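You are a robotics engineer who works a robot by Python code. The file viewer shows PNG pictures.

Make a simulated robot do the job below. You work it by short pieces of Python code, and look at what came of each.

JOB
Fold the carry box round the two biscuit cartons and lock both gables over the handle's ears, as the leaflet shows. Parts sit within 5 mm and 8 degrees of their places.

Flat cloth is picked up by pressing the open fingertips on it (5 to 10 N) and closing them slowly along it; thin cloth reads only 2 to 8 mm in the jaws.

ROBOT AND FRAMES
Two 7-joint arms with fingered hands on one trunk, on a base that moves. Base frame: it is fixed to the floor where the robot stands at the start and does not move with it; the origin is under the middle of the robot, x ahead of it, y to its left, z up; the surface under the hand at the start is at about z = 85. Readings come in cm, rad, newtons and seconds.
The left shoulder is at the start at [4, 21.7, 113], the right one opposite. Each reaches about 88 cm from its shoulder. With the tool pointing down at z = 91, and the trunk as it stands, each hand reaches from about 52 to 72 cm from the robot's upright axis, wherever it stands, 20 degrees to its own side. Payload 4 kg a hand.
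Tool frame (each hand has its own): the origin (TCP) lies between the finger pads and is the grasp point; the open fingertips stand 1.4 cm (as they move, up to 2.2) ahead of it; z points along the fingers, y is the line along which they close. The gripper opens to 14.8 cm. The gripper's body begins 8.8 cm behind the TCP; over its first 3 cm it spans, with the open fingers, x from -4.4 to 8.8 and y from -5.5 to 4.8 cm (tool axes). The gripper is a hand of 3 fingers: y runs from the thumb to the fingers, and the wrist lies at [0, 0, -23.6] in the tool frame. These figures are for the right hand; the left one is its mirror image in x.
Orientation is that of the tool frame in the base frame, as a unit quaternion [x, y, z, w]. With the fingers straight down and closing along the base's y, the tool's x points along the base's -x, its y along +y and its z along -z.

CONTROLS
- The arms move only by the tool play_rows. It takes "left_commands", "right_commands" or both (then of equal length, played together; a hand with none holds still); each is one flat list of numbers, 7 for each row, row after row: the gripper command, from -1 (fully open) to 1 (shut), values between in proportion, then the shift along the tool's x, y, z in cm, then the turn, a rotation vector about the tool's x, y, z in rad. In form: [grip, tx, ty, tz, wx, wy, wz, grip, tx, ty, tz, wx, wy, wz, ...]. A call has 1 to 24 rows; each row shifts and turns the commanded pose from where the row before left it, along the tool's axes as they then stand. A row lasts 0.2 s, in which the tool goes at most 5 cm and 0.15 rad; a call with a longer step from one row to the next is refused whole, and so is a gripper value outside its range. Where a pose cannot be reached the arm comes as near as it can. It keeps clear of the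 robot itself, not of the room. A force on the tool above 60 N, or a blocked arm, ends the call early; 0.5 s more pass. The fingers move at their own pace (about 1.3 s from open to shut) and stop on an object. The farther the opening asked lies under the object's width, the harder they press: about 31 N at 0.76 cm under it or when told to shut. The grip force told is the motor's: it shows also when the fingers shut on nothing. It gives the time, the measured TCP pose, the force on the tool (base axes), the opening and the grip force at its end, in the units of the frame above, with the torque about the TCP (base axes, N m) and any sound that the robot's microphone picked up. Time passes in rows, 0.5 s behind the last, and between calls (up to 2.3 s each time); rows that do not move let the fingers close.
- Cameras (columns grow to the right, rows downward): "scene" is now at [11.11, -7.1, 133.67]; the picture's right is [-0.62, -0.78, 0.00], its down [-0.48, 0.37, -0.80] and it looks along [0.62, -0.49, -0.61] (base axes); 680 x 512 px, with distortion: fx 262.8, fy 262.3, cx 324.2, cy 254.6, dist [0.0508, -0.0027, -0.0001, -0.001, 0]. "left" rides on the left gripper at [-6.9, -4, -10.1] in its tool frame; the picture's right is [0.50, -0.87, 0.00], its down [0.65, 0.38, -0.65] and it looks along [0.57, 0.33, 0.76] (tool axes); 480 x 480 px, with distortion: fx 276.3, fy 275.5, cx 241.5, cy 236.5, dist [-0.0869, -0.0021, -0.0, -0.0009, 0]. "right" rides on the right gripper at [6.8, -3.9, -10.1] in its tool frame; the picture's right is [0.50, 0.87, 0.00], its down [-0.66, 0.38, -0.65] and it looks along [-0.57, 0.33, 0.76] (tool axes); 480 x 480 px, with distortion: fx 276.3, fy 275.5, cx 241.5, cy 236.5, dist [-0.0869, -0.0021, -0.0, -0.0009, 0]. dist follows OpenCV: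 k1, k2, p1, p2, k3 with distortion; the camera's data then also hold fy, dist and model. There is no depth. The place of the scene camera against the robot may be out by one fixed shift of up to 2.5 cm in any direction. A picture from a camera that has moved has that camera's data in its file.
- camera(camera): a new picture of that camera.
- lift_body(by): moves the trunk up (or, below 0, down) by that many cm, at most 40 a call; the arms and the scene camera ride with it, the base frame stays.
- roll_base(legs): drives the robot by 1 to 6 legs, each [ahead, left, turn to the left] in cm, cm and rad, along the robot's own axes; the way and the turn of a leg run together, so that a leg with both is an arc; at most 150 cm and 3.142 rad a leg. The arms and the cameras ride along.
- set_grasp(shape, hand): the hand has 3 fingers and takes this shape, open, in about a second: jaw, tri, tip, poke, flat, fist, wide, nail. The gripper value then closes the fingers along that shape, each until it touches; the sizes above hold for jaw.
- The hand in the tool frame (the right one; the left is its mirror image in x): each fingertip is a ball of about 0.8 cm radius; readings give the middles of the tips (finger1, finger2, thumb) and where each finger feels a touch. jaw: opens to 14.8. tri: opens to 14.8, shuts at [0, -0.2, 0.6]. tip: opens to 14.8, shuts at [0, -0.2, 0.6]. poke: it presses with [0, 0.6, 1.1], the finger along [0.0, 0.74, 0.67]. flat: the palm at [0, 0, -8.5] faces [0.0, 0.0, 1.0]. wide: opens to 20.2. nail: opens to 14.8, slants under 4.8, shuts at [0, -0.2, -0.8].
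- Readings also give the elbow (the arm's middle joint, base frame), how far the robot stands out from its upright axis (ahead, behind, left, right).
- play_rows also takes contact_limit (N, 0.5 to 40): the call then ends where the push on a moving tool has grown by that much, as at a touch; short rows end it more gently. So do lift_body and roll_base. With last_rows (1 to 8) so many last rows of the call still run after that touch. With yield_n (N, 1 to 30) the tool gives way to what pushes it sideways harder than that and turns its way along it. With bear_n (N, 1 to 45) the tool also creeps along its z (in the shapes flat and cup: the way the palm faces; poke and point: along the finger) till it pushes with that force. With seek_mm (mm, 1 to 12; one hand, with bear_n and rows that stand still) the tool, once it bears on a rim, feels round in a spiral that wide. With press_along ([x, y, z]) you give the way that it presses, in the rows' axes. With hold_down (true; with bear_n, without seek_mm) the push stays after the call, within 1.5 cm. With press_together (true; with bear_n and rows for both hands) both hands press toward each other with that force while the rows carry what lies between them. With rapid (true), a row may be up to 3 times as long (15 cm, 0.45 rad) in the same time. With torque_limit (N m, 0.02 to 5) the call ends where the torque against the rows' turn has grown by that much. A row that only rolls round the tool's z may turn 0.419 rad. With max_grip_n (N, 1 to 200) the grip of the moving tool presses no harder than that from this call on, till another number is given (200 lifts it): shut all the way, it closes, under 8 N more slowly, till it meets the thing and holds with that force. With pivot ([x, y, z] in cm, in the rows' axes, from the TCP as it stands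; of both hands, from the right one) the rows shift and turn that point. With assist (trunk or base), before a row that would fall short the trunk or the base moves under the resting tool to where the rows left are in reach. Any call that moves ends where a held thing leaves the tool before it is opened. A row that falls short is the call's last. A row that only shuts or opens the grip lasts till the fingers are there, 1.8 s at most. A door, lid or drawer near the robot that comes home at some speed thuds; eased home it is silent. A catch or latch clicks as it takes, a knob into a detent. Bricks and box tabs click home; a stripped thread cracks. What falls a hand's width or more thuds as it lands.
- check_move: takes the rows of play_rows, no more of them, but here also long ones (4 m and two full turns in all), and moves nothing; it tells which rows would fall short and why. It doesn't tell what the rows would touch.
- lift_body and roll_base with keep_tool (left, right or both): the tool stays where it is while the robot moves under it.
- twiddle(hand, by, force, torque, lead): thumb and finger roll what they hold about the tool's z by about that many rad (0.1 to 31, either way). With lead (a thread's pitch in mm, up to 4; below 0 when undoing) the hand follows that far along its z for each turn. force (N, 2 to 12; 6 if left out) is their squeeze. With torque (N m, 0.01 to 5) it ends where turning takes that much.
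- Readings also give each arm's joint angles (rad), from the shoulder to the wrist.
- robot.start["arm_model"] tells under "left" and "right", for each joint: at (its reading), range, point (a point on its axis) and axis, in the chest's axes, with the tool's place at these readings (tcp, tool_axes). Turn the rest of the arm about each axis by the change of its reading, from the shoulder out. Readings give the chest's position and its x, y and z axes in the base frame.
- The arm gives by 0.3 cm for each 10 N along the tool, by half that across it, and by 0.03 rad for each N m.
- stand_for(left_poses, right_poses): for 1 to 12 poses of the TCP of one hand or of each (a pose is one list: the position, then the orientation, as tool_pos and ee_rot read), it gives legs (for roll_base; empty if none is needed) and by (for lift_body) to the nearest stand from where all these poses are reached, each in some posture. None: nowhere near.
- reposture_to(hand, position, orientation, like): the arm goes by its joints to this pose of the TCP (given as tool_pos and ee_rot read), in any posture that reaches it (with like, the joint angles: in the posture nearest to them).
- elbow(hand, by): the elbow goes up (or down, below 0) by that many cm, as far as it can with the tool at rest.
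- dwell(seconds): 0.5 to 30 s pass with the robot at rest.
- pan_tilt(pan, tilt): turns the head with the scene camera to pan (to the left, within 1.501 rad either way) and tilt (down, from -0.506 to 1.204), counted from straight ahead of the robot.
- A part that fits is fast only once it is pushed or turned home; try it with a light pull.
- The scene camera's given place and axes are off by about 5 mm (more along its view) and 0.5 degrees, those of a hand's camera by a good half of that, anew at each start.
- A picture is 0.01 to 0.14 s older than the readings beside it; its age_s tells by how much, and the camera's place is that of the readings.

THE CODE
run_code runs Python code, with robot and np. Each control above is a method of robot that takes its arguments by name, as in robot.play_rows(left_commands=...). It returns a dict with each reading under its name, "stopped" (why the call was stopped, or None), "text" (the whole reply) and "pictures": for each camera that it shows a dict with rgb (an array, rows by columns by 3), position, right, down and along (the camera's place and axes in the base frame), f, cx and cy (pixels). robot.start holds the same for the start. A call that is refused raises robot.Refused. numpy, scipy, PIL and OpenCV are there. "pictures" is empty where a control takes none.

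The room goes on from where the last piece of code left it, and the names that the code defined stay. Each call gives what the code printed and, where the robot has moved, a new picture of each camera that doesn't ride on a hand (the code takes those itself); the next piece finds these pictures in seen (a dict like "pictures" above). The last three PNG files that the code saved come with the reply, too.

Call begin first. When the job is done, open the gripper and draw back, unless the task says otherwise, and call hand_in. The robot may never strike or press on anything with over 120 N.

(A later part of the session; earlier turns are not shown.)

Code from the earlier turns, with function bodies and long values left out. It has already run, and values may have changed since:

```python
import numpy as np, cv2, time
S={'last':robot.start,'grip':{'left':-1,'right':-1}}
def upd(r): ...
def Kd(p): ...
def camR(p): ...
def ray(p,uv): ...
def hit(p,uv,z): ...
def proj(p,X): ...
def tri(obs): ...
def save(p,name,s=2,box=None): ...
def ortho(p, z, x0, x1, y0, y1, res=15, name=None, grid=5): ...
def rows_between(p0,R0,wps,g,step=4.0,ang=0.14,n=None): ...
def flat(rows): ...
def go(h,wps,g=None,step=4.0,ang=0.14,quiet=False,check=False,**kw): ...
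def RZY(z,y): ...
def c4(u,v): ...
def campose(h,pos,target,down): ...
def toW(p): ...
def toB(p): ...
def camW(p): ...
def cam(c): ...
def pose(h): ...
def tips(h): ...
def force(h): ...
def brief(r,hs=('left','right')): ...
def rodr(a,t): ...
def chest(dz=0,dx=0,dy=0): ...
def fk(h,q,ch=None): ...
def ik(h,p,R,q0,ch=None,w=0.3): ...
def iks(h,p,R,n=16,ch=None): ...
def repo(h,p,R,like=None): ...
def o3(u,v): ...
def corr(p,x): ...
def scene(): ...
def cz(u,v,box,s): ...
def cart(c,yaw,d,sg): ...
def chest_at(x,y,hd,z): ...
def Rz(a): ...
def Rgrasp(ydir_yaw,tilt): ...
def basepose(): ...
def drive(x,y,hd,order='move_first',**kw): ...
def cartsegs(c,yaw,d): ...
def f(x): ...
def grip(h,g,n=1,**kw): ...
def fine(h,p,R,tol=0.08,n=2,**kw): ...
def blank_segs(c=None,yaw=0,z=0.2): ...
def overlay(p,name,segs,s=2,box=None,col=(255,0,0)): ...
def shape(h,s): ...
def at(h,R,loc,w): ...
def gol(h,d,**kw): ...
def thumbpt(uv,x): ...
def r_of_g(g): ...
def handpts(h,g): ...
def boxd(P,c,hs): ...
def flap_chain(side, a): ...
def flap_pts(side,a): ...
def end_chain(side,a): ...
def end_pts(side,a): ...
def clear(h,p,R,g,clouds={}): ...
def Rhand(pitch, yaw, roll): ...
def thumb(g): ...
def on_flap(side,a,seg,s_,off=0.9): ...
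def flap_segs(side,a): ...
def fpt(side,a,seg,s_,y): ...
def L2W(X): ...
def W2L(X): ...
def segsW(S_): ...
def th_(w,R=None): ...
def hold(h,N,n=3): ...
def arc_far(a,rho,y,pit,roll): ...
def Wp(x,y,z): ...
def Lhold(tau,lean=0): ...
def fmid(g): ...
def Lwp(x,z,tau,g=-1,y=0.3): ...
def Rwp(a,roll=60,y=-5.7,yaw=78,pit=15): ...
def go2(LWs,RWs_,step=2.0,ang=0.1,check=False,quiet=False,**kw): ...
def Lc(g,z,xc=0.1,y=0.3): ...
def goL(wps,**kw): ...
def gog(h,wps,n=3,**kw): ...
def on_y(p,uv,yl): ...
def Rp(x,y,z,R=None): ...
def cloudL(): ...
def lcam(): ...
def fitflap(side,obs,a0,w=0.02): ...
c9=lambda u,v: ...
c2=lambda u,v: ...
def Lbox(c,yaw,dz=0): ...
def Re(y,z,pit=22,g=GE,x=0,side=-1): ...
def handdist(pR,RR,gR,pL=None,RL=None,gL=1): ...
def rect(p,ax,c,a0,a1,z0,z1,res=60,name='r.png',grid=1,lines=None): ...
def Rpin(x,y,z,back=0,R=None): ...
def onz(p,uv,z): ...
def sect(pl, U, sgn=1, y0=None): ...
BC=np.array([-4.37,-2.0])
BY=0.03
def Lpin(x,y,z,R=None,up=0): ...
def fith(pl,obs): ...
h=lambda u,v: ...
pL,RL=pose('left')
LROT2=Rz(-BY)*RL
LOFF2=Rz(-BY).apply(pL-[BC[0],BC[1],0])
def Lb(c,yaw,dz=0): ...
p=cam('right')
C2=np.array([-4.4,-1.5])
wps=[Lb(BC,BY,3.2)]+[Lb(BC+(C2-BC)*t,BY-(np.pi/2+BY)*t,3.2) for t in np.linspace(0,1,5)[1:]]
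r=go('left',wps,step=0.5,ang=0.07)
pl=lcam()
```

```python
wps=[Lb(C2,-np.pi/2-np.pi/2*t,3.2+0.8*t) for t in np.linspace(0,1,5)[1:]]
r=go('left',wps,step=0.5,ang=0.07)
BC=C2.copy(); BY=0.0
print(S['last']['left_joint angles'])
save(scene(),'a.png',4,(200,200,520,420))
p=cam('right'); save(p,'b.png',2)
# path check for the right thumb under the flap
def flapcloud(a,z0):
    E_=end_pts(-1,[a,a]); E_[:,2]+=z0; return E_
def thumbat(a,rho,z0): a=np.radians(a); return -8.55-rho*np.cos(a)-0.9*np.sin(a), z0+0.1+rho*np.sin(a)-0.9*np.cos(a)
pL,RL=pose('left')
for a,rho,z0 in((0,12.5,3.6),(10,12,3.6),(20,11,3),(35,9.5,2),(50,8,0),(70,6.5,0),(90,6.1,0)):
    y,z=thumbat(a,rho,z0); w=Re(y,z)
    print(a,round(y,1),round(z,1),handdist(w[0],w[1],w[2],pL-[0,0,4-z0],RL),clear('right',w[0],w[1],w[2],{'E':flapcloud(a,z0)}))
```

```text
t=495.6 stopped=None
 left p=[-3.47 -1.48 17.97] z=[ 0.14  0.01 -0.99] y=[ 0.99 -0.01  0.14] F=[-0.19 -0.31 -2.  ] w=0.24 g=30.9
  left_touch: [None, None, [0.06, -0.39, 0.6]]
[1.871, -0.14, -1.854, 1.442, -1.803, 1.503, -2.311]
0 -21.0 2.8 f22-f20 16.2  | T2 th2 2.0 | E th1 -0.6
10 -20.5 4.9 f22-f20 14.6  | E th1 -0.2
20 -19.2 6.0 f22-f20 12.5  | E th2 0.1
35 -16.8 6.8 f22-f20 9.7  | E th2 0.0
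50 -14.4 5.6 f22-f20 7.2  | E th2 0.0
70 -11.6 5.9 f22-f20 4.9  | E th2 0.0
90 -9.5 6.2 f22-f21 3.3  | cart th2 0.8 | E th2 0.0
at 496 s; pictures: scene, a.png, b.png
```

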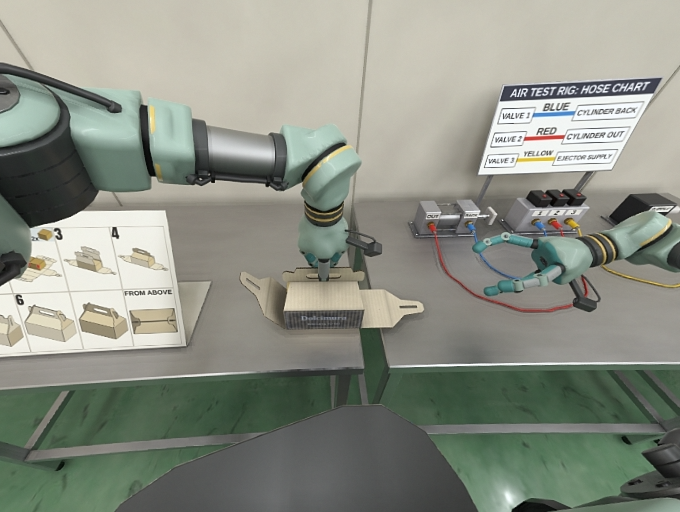

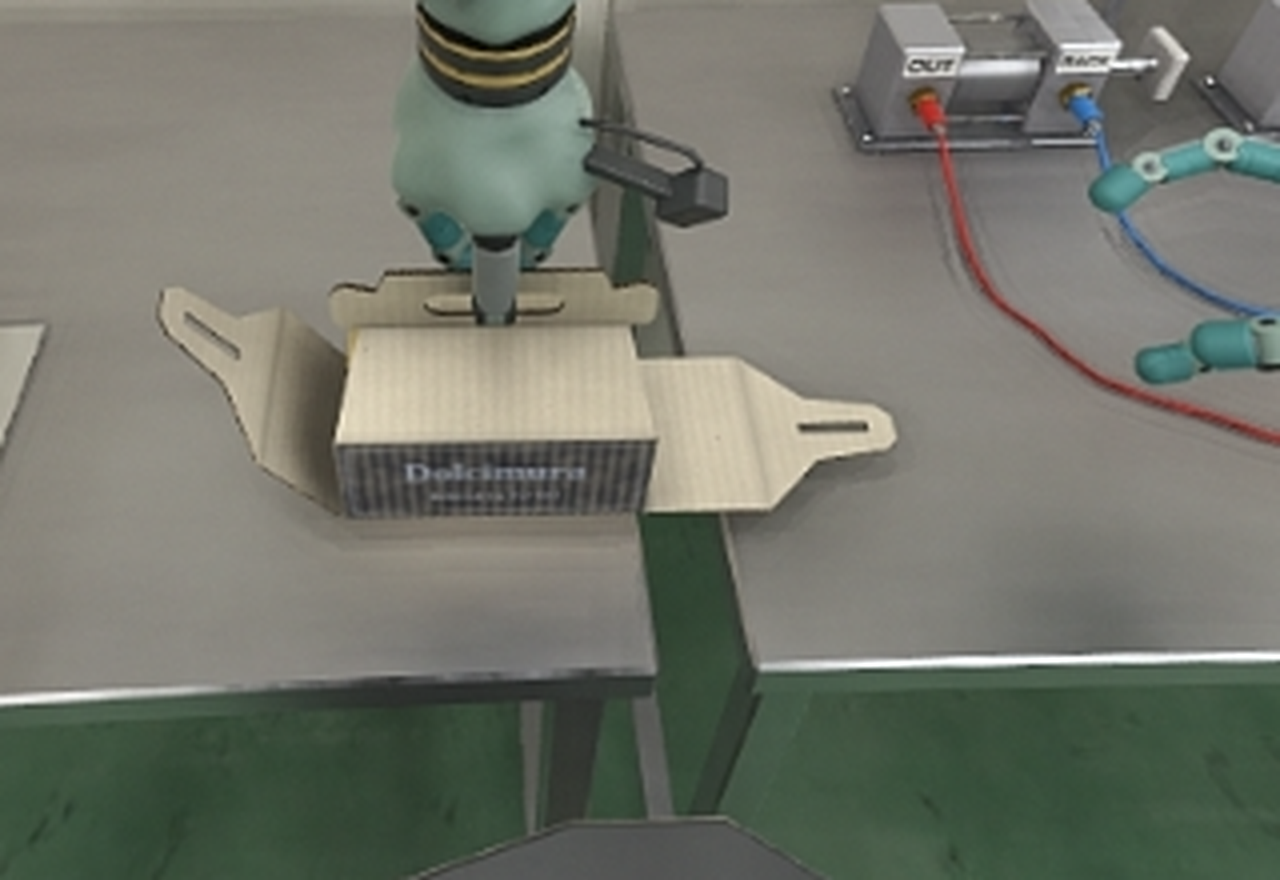

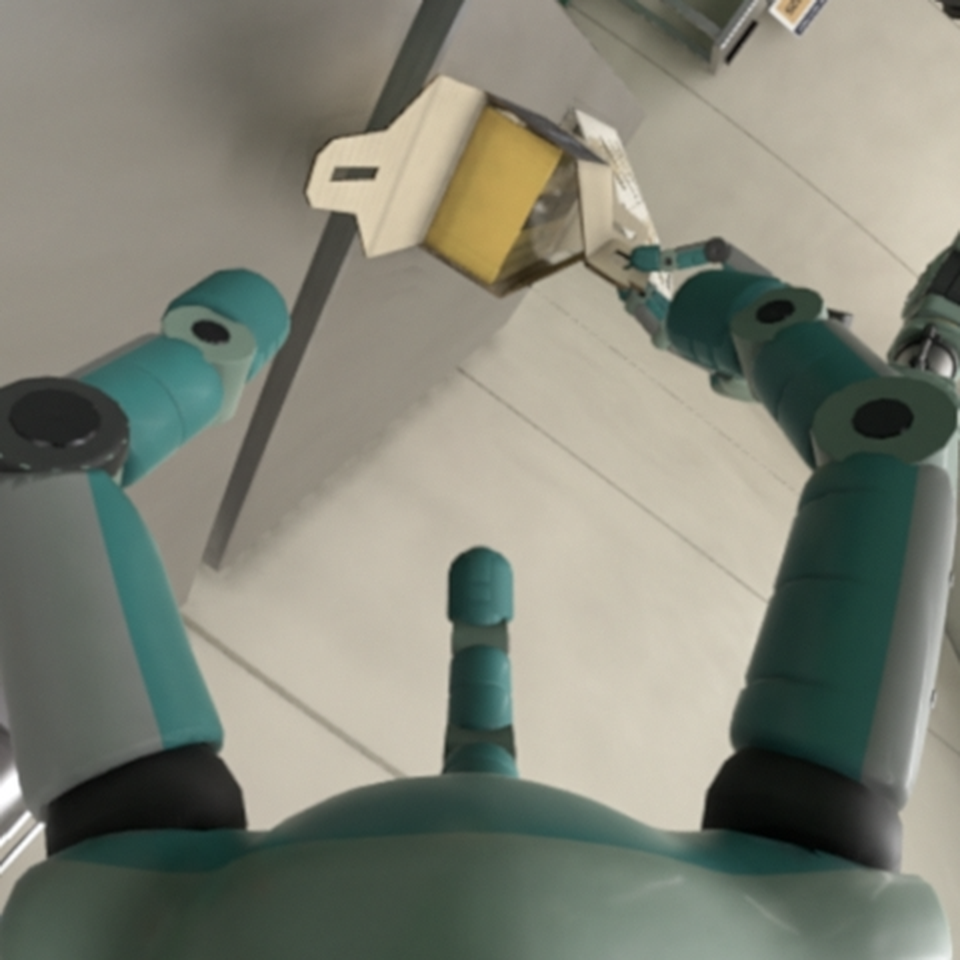

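```python
sc=scene()
print(tri([(sc,np.array([423.7,306.8])),(p,np.array([310,180])/2)]))
for y,z in((-28,1.5),(-22,1.5)):
    w=Re(y,z); print(clear('right',w[0],w[1],w[2],{'E':flapcloud(0,3.5)}))
r=go('right',[Re(-29,5)],step=2,quiet=True)
r=go('right',[Re(-27,1.5)],step=1,contact_limit=4,quiet=True)
r=fine('right',*Re(-26.5,1.4)[:2],step=0.5,contact_limit=4); print(W2L(tips('right')[2]))
p=cam('right'); save(p,'b.png',2)
save(scene(),'a.png',4,(240,200,560,420))
```

```text
(array([ -3.28, -25.69,   3.72]), [array([-0.1, -0.9]), array([-0.4, -2.9])])
 | T2 th2 0.7
 | T2 th2 0.7 | E th1 0.7
[ -0.02 -26.54   1.24]
at 501 s; pictures: scene, b.png, a.png
```

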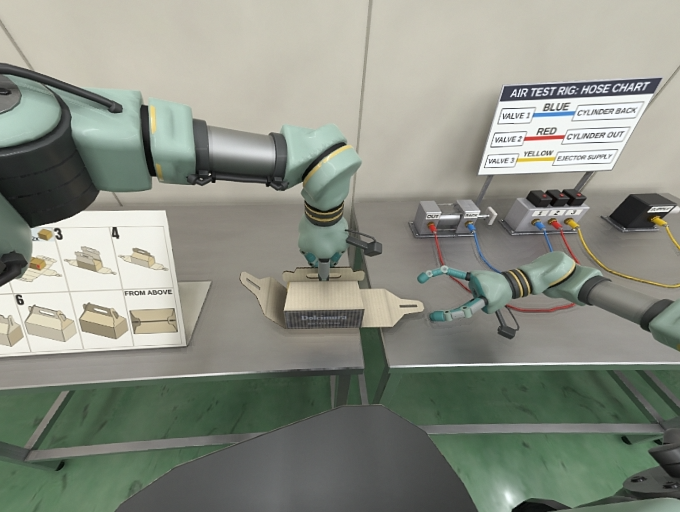

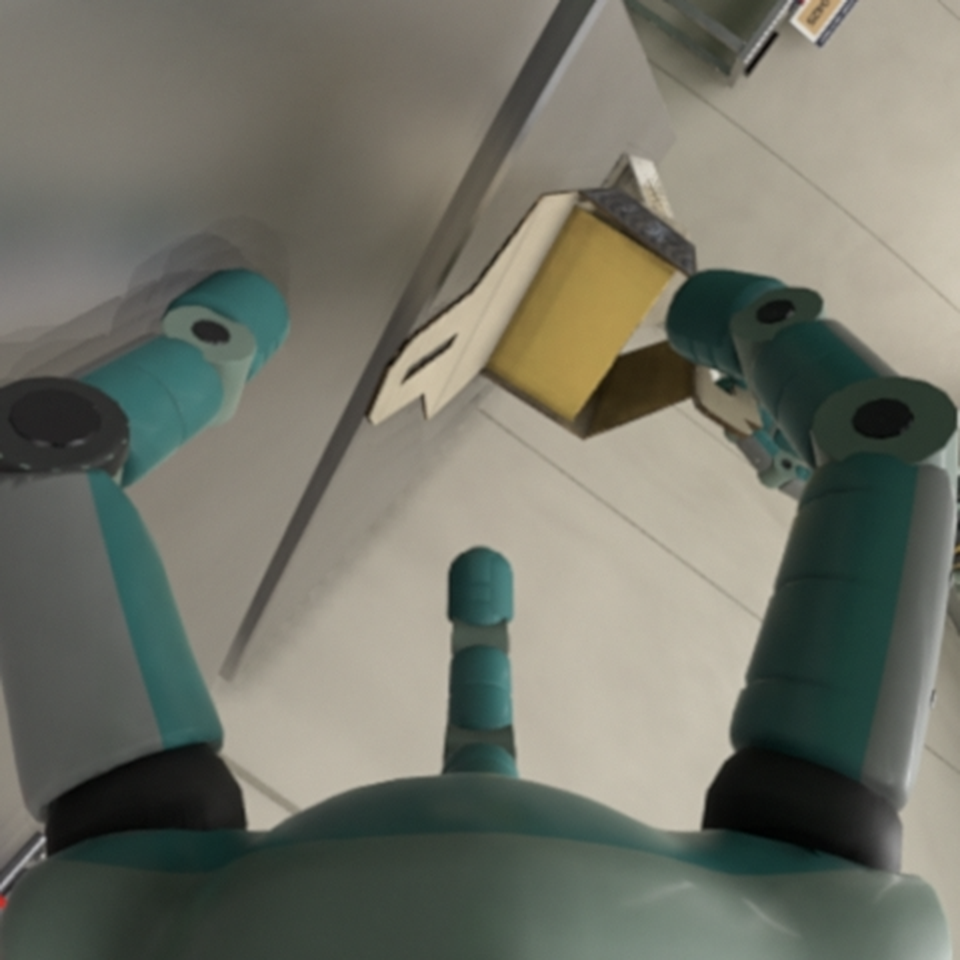

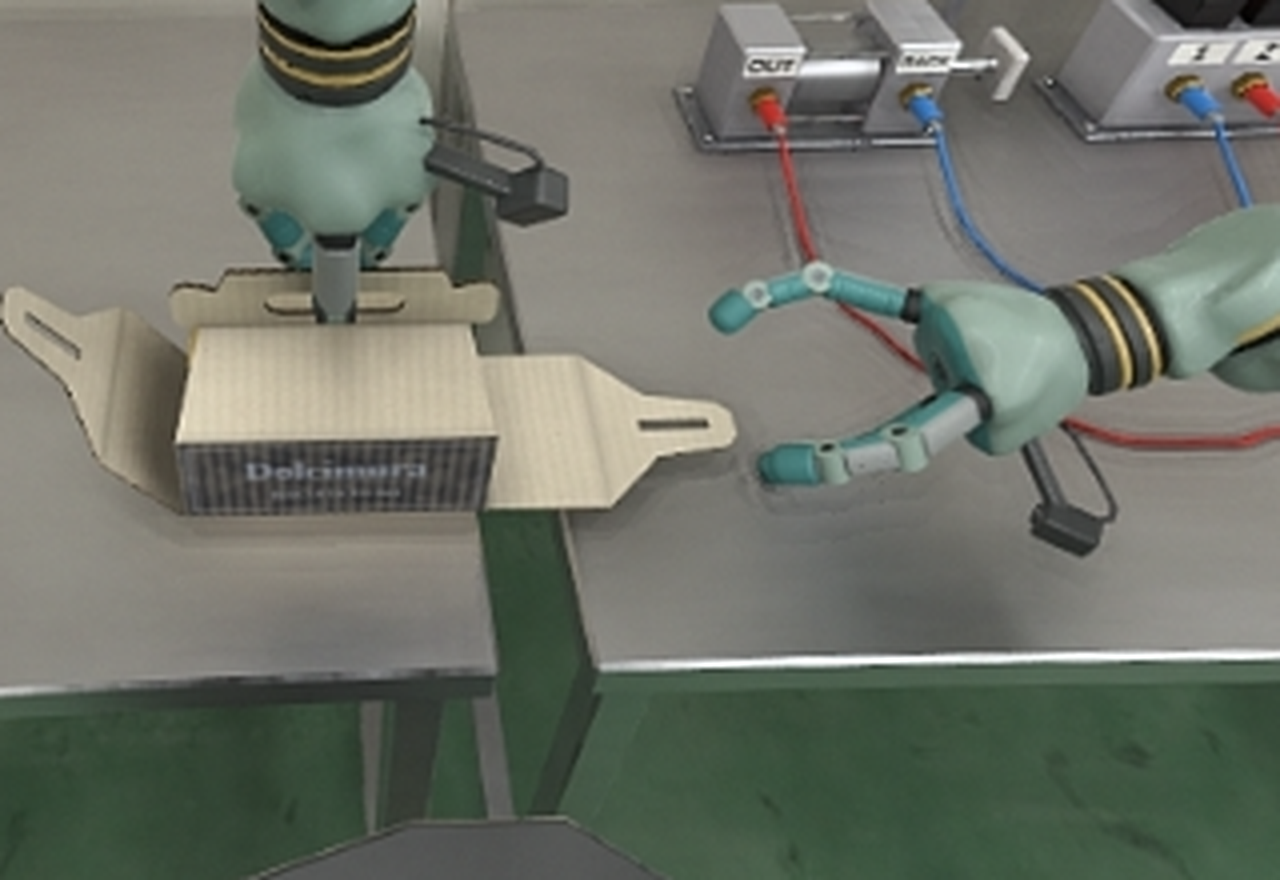

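```python
r=go('right',[Re(-25.5,1.45,x=0.9),Re(-21.3,1.45,x=0.9)],step=0.8,contact_limit=3); print(W2L(tips('right')[2]))
r=go('left',[Lb(C2,-np.pi,0.8)],step=0.5,quiet=True)
r=go('left',[Lb(C2,-np.pi,-0.1)],step=0.2,quiet=True); r=upd(robot.dwell(seconds=0.5)); brief(r)
p=cam('right'); save(p,'b.png',2)
save(scene(),'a.png',4,(220,200,540,420))
pl=lcam(); save(pl,'c.png',2)
```

```text
t=503.6 stopped=None
 right p=[ -3.63 -21.41   7.06] z=[-0.    0.93 -0.37] y=[0.   0.37 0.93] F=[-0.15 -0.4  -0.3 ] w=9.65 g=0.1
  left_touch: [None, None, [0.01, -0.39, 0.62]]
[  0.69 -21.41   1.54]
t=507.1 stopped=None
 left p=[-3.57 -1.34 14.03] z=[ 0.14  0.01 -0.99] y=[ 0.99 -0.    0.14] F=[ 0.59 -1.05  1.9 ] w=0.24 g=30.7
 right p=[ -3.65 -21.43   7.06] z=[-0.    0.93 -0.37] y=[-0.    0.37  0.93] F=[0.  0.  0.5] w=9.65 g=0.0
  left_mean force: [-0.23, -1.0, 1.96]
  left_touch: [None, None, [0.01, -0.43, 0.49]]
  right_mean force: [0.14, 0.09, -0.33]
at 507 s; pictures: scene, b.png, a.png, c.png
```

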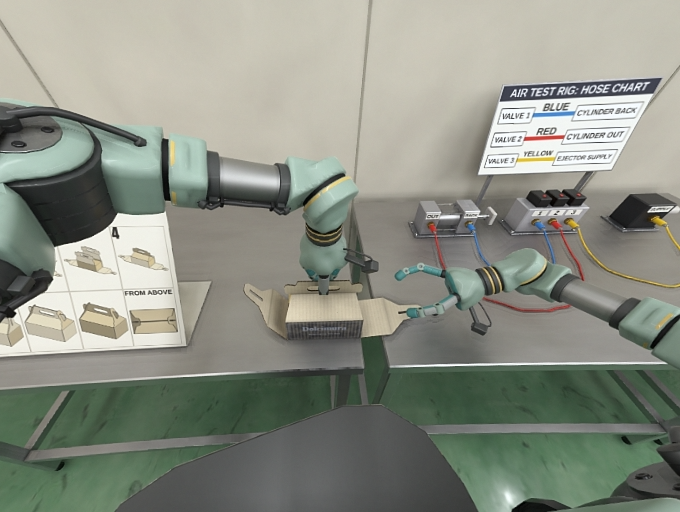

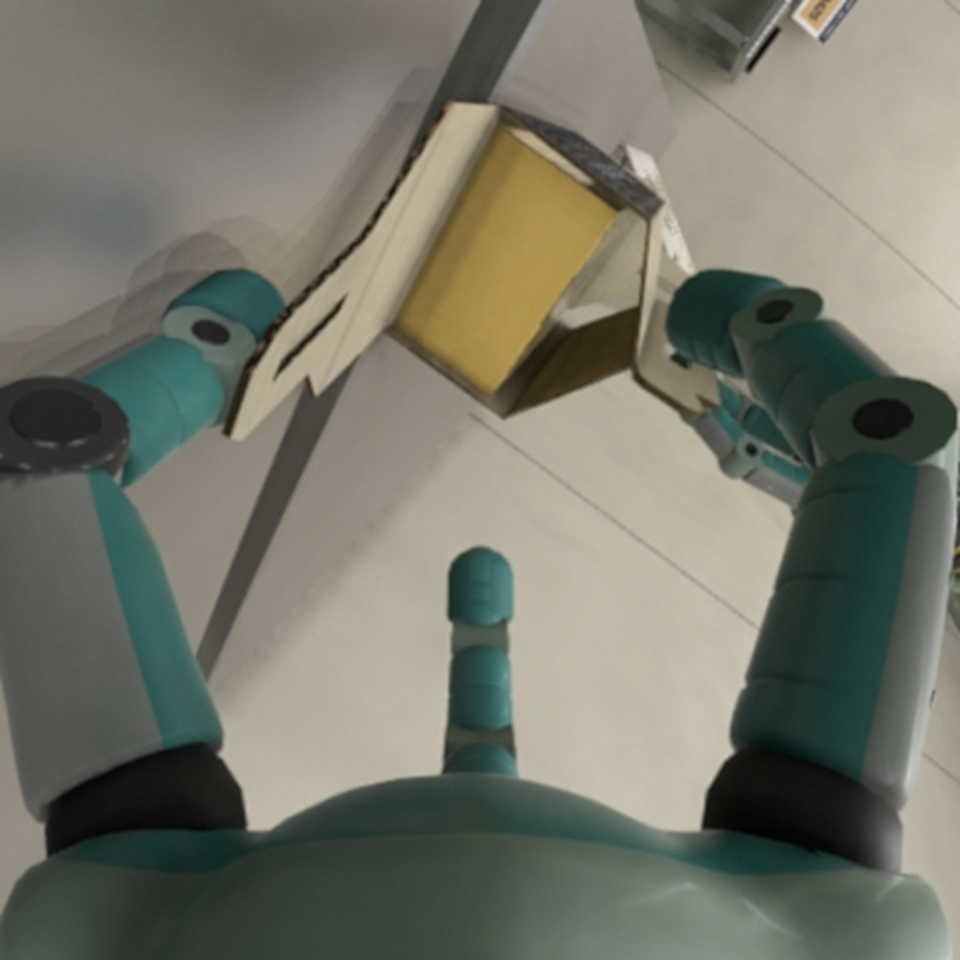

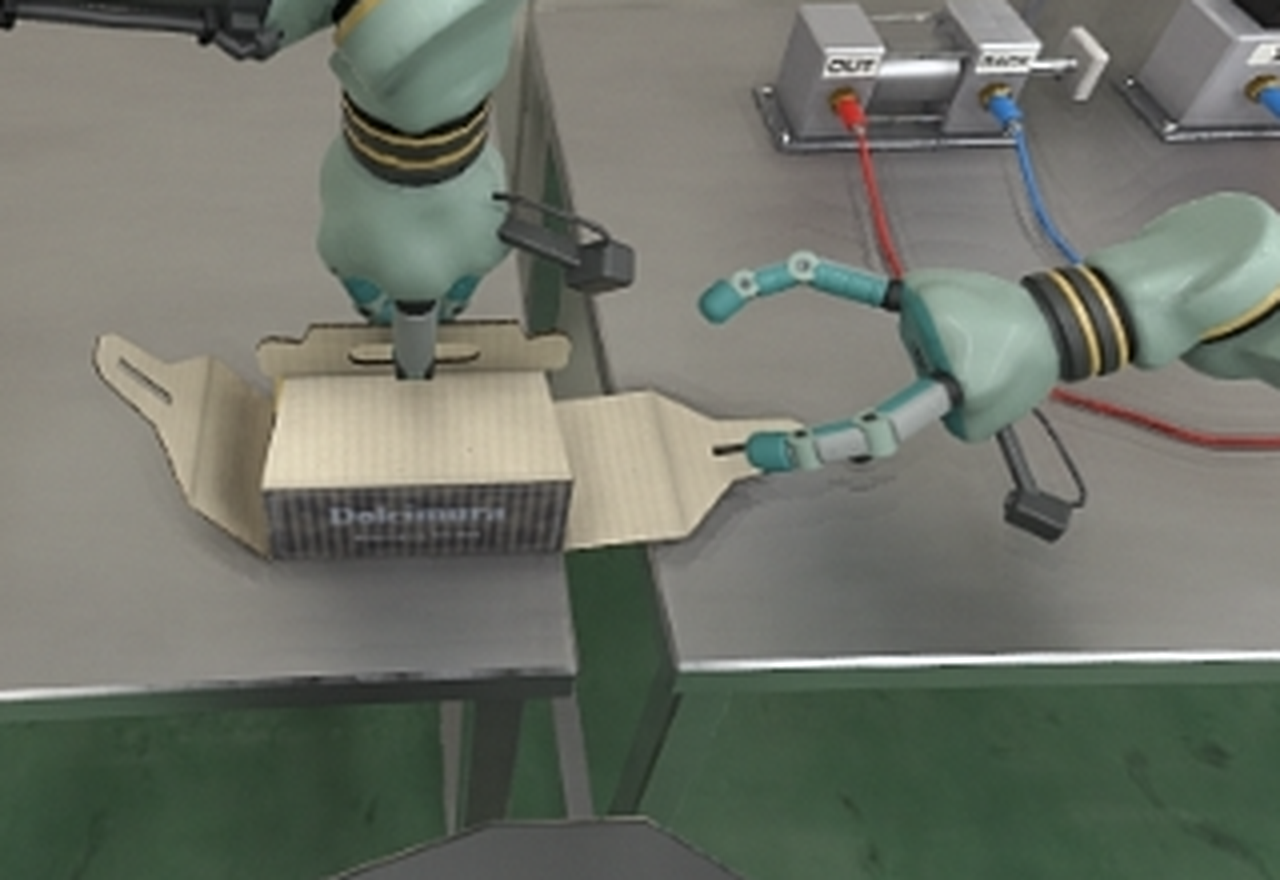

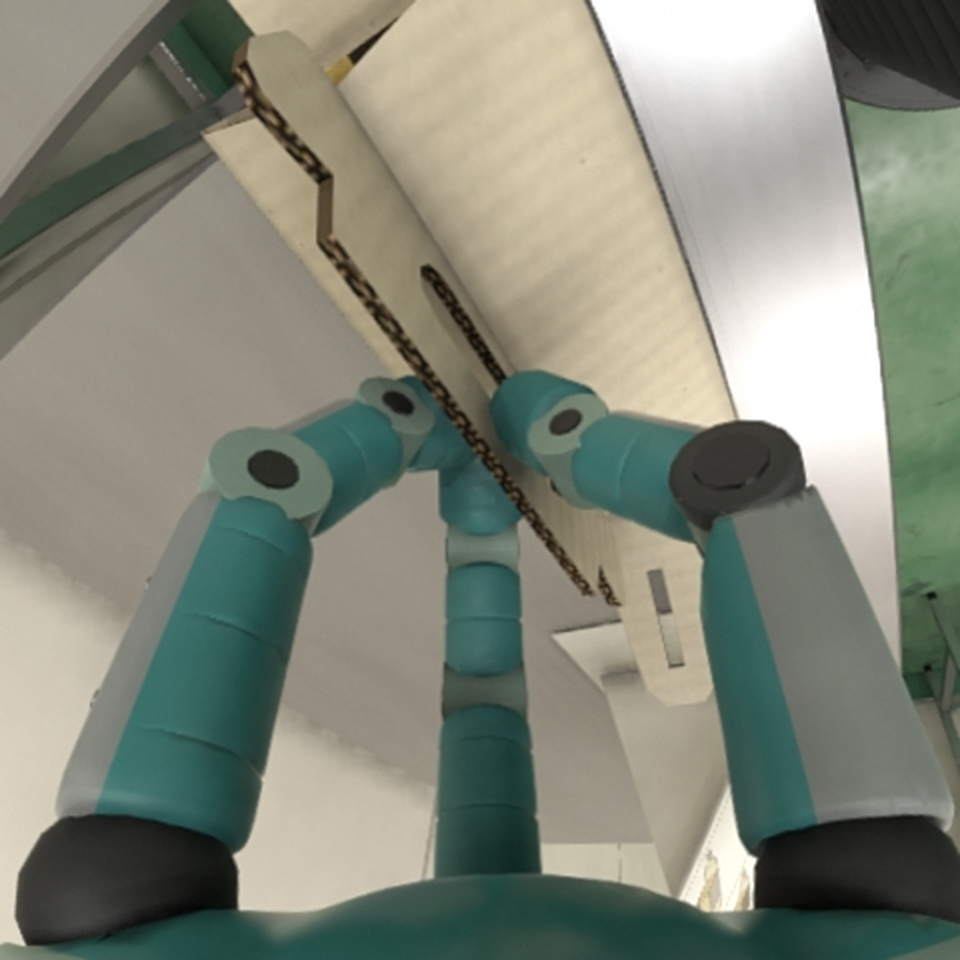

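```python
BC=np.array([-4.0,-1.6]); BY=0.02
r=go('right',[Re(-20.3,3.5),Re(-18.4,5.4),Re(-16.4,6.2),Re(-14.1,6.2),Re(-12,6.2),Re(-10.4,6.2)],step=0.7,contact_limit=6)
r=go('right',[Re(-9.25,6.2)],step=0.25,contact_limit=2.5,quiet=True); r=upd(robot.dwell(seconds=0.5)); brief(r); print(W2L(tips('right')[2]))
p=cam('right'); save(p,'b.png',2)
save(scene(),'a.png',4,(220,200,540,420))
pl=lcam(); save(pl,'c.png',2)
```

```text
t=510.6 stopped=stopped in row 13 (right hand): the force on the tool changed by as much as was asked; the commanded pose now lies on the row's line, as far along as the tool got
 right p=[ -3.6  -16.92  11.45] z=[-0.01  0.93 -0.38] y=[-0.    0.38  0.93] F=[-0.49 -1.32  0.6 ] w=9.77 g=0.1
  left_touch: [None, None, [0.02, -0.41, 0.61]]
  right_touch: [None, None, [0.06, -5.82, 0.53]]
  stopped in row 13 (right hand): the force on the tool changed by as much as was asked; the commanded pose now lies on the row's line, as far along as the tool got
t=512.3 stopped=None
 left p=[-3.6  -1.18 14.02] z=[ 0.13  0.01 -0.99] y=[ 0.99 -0.01  0.13] F=[-0.04  1.52 -0.6 ] w=0.24 g=30.7
 right p=[ -3.69 -16.56  11.57] z=[-0.01  0.93 -0.38] y=[-0.    0.38  0.93] F=[ 0.   -2.42  0.9 ] w=9.68 g=0.1
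  left_mean force: [0.4, 1.27, -0.09]
  left_touch: [None, None, [0.01, -0.4, 0.51]]
  right_mean force: [-0.87, -2.57, 0.86]
  right_touch: [None, None, [-0.03, -5.65, 0.71]]
[ -0.01 -16.48   6.18]
at 512 s; pictures: scene, b.png, a.png, c.png
```

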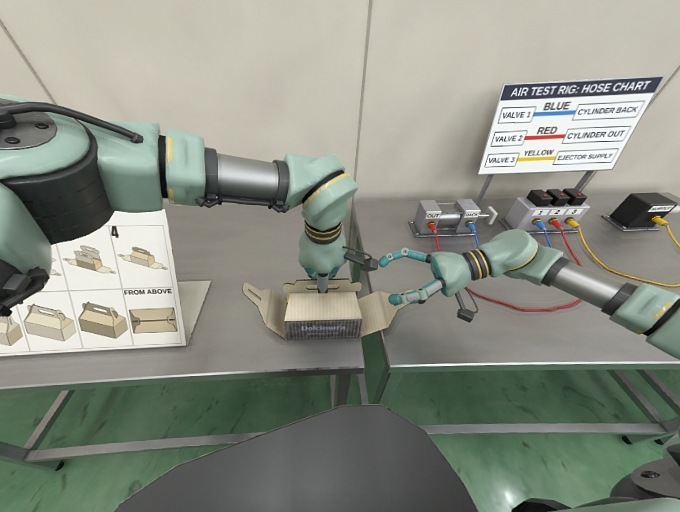

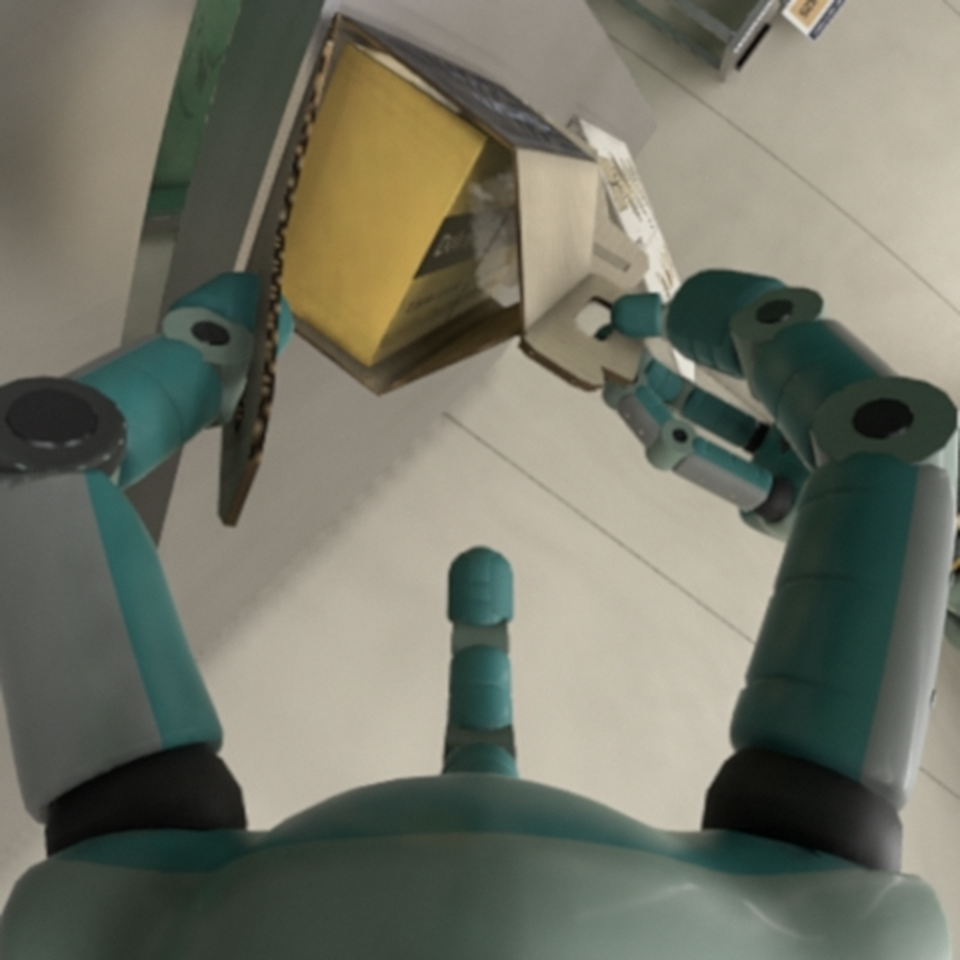

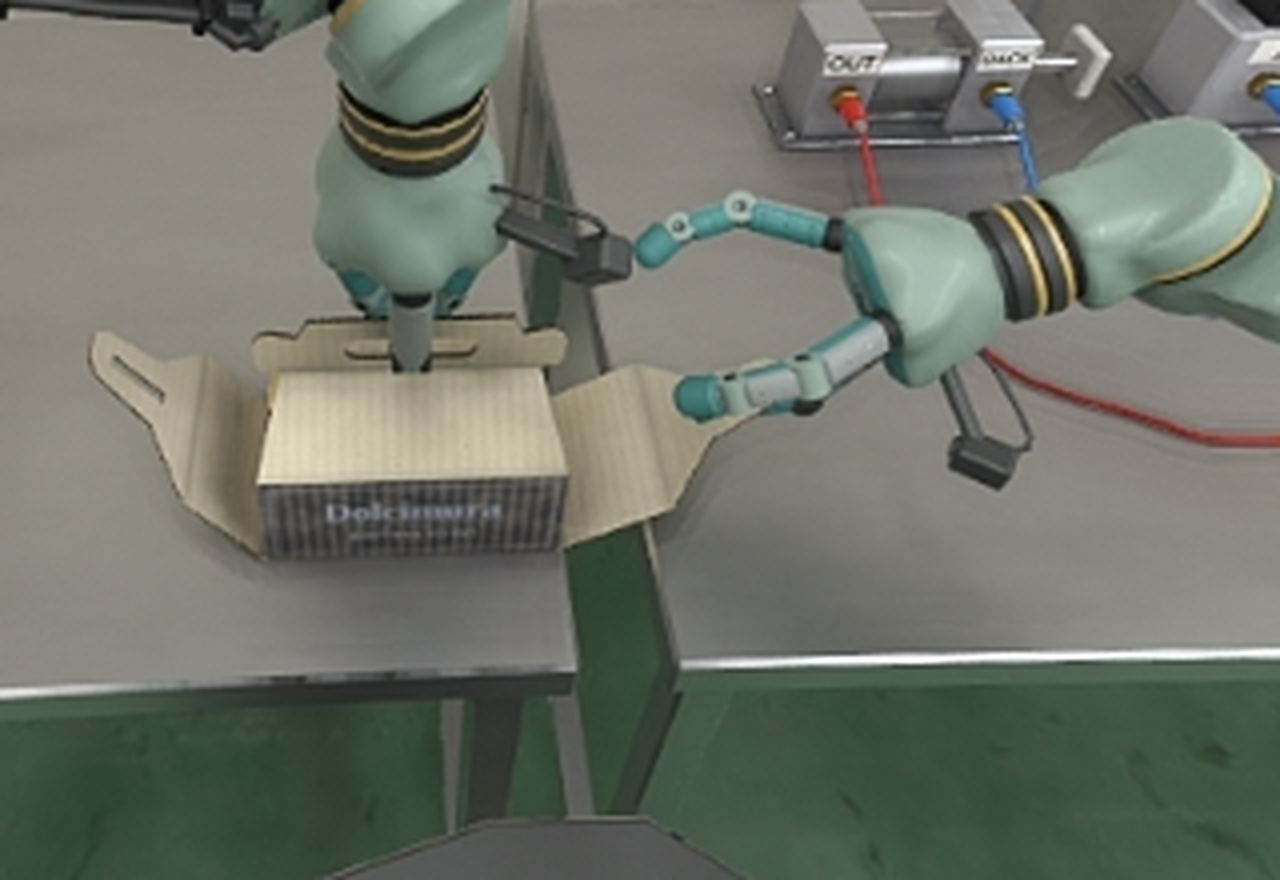

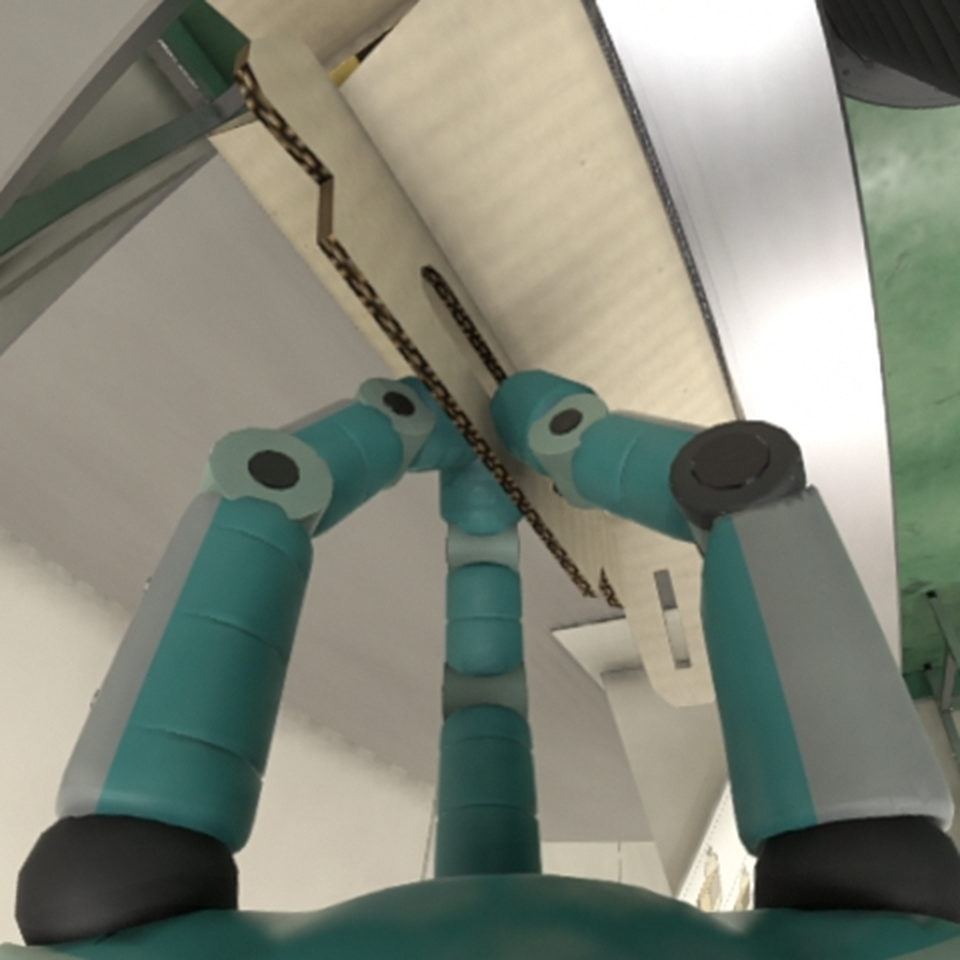

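```python
save(p,'b.png',8,(70,100,190,270))
print(S['last']['right_fingertips'])
# ease back along the slot
r=go('right',[Re(-17.3,6.6)],step=0.25,contact_limit=6,quiet=True); r=upd(robot.dwell(seconds=0.5)); brief(r); print(W2L(tips('right')[2]),S['last']['right_fingertips'])
p=cam('right'); save(p,'c.png',8,(70,100,190,270))
```

```text
[[4.8, 2.74, 0.5], [-4.84, 2.86, 0.55], [0.0, -5.56, 0.64]]
t=514.0 stopped=None
 left p=[-3.47 -1.29 14.13] z=[ 0.13  0.01 -0.99] y=[ 0.99 -0.    0.13] F=[ 0.04 -0.09  1.2 ] w=0.24 g=31.2
 right p=[ -3.54 -17.46  11.94] z=[-0.02  0.93 -0.37] y=[-0.    0.37  0.93] F=[-0.2   0.68 -1.2 ] w=9.72 g=0.0
  left_mean force: [-0.08, -0.44, 1.64]
  left_touch: [None, None, [-0.08, -0.3, 0.45]]
  right_mean force: [0.15, 1.6, -1.62]
  right_touch: [None, None, [0.04, -5.75, 0.4]]
[  0.11 -17.37   6.56] [[4.8, 2.74, 0.5], [-4.84, 2.86, 0.55], [0.0, -5.56, 0.57]]
at 514 s; pictures: scene, b.png, c.png
```

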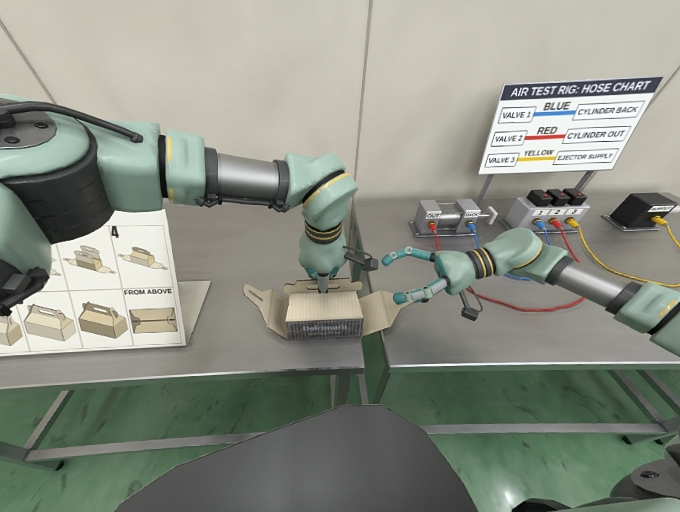

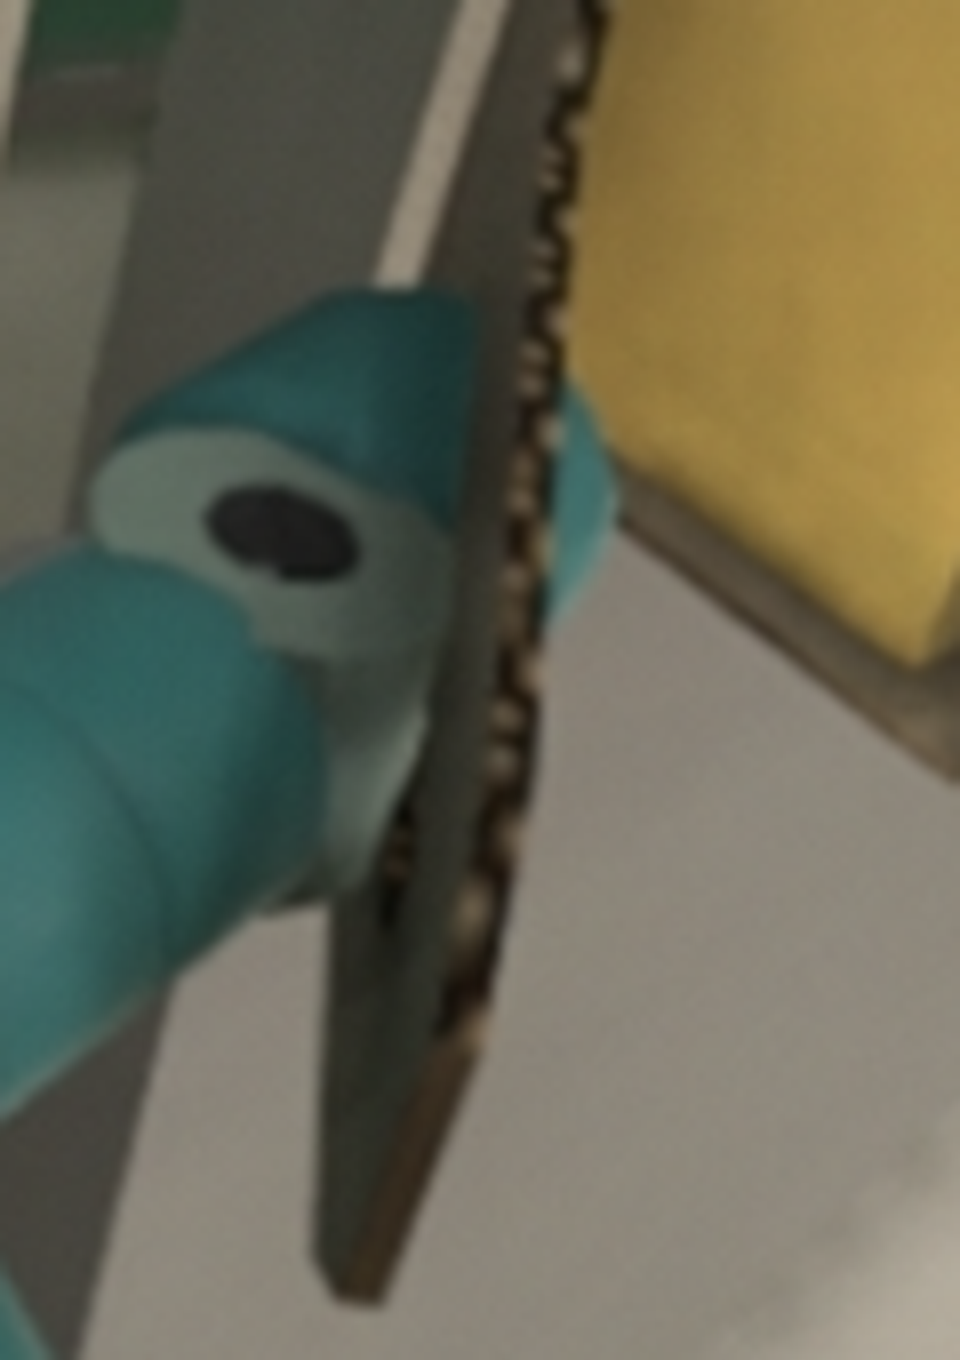

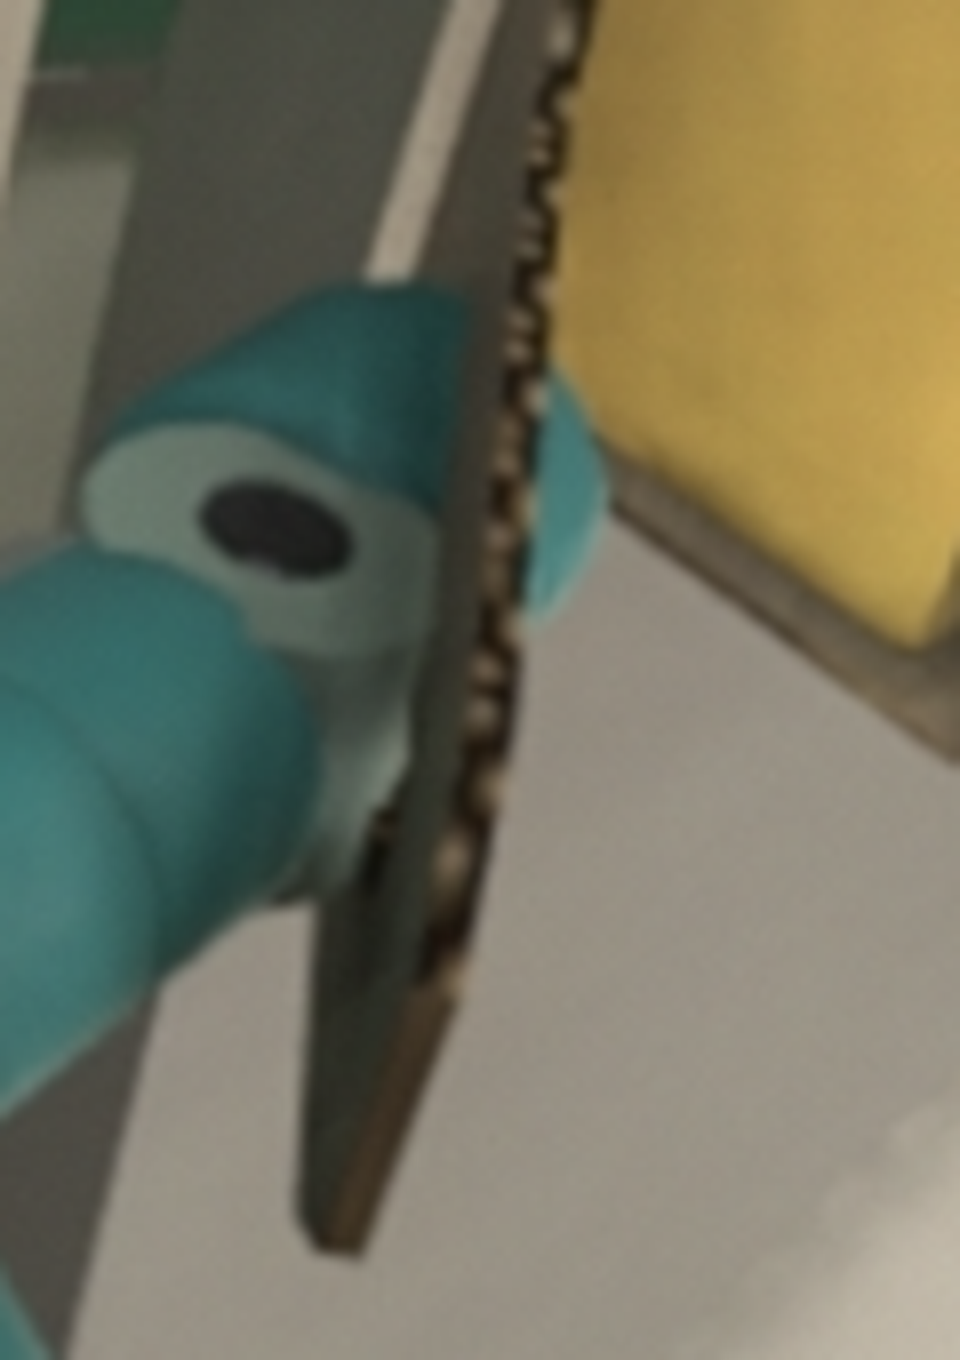

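```python
for y,z in((-18.6,6.75),(-19.6,6.8),(-20.6,6.8)):
    r=go('right',[Re(y,z,x=0.1)],step=0.3,contact_limit=5,quiet=True)
    if r['stopped']: print('STOP')
    r=upd(robot.dwell(seconds=0.5)); print(W2L(tips('right')[2]),r['right_mean force'],r.get('right_touch'),r['left_mean force'])
p=cam('right'); save(p,'c.png',5,(40,60,240,270))
save(scene(),'a.png',4,(220,200,540,420))
```

```text
[  0.13 -18.67   6.87] [0.08, 1.4, -0.9] [None, None, [-0.09, -5.65, 0.36]] [-0.11, -1.33, 1.5]
[  0.07 -19.6    6.8 ] [0.62, 1.13, -1.19] [None, None, [-0.01, -5.19, 0.18]] [-0.3, -0.73, 1.25]
[  0.13 -20.64   6.74] [0.47, 1.24, -1.25] [None, None, [0.0, -5.06, 0.22]] [0.08, -1.07, 1.9]
at 520 s; pictures: scene, c.png, a.png
```

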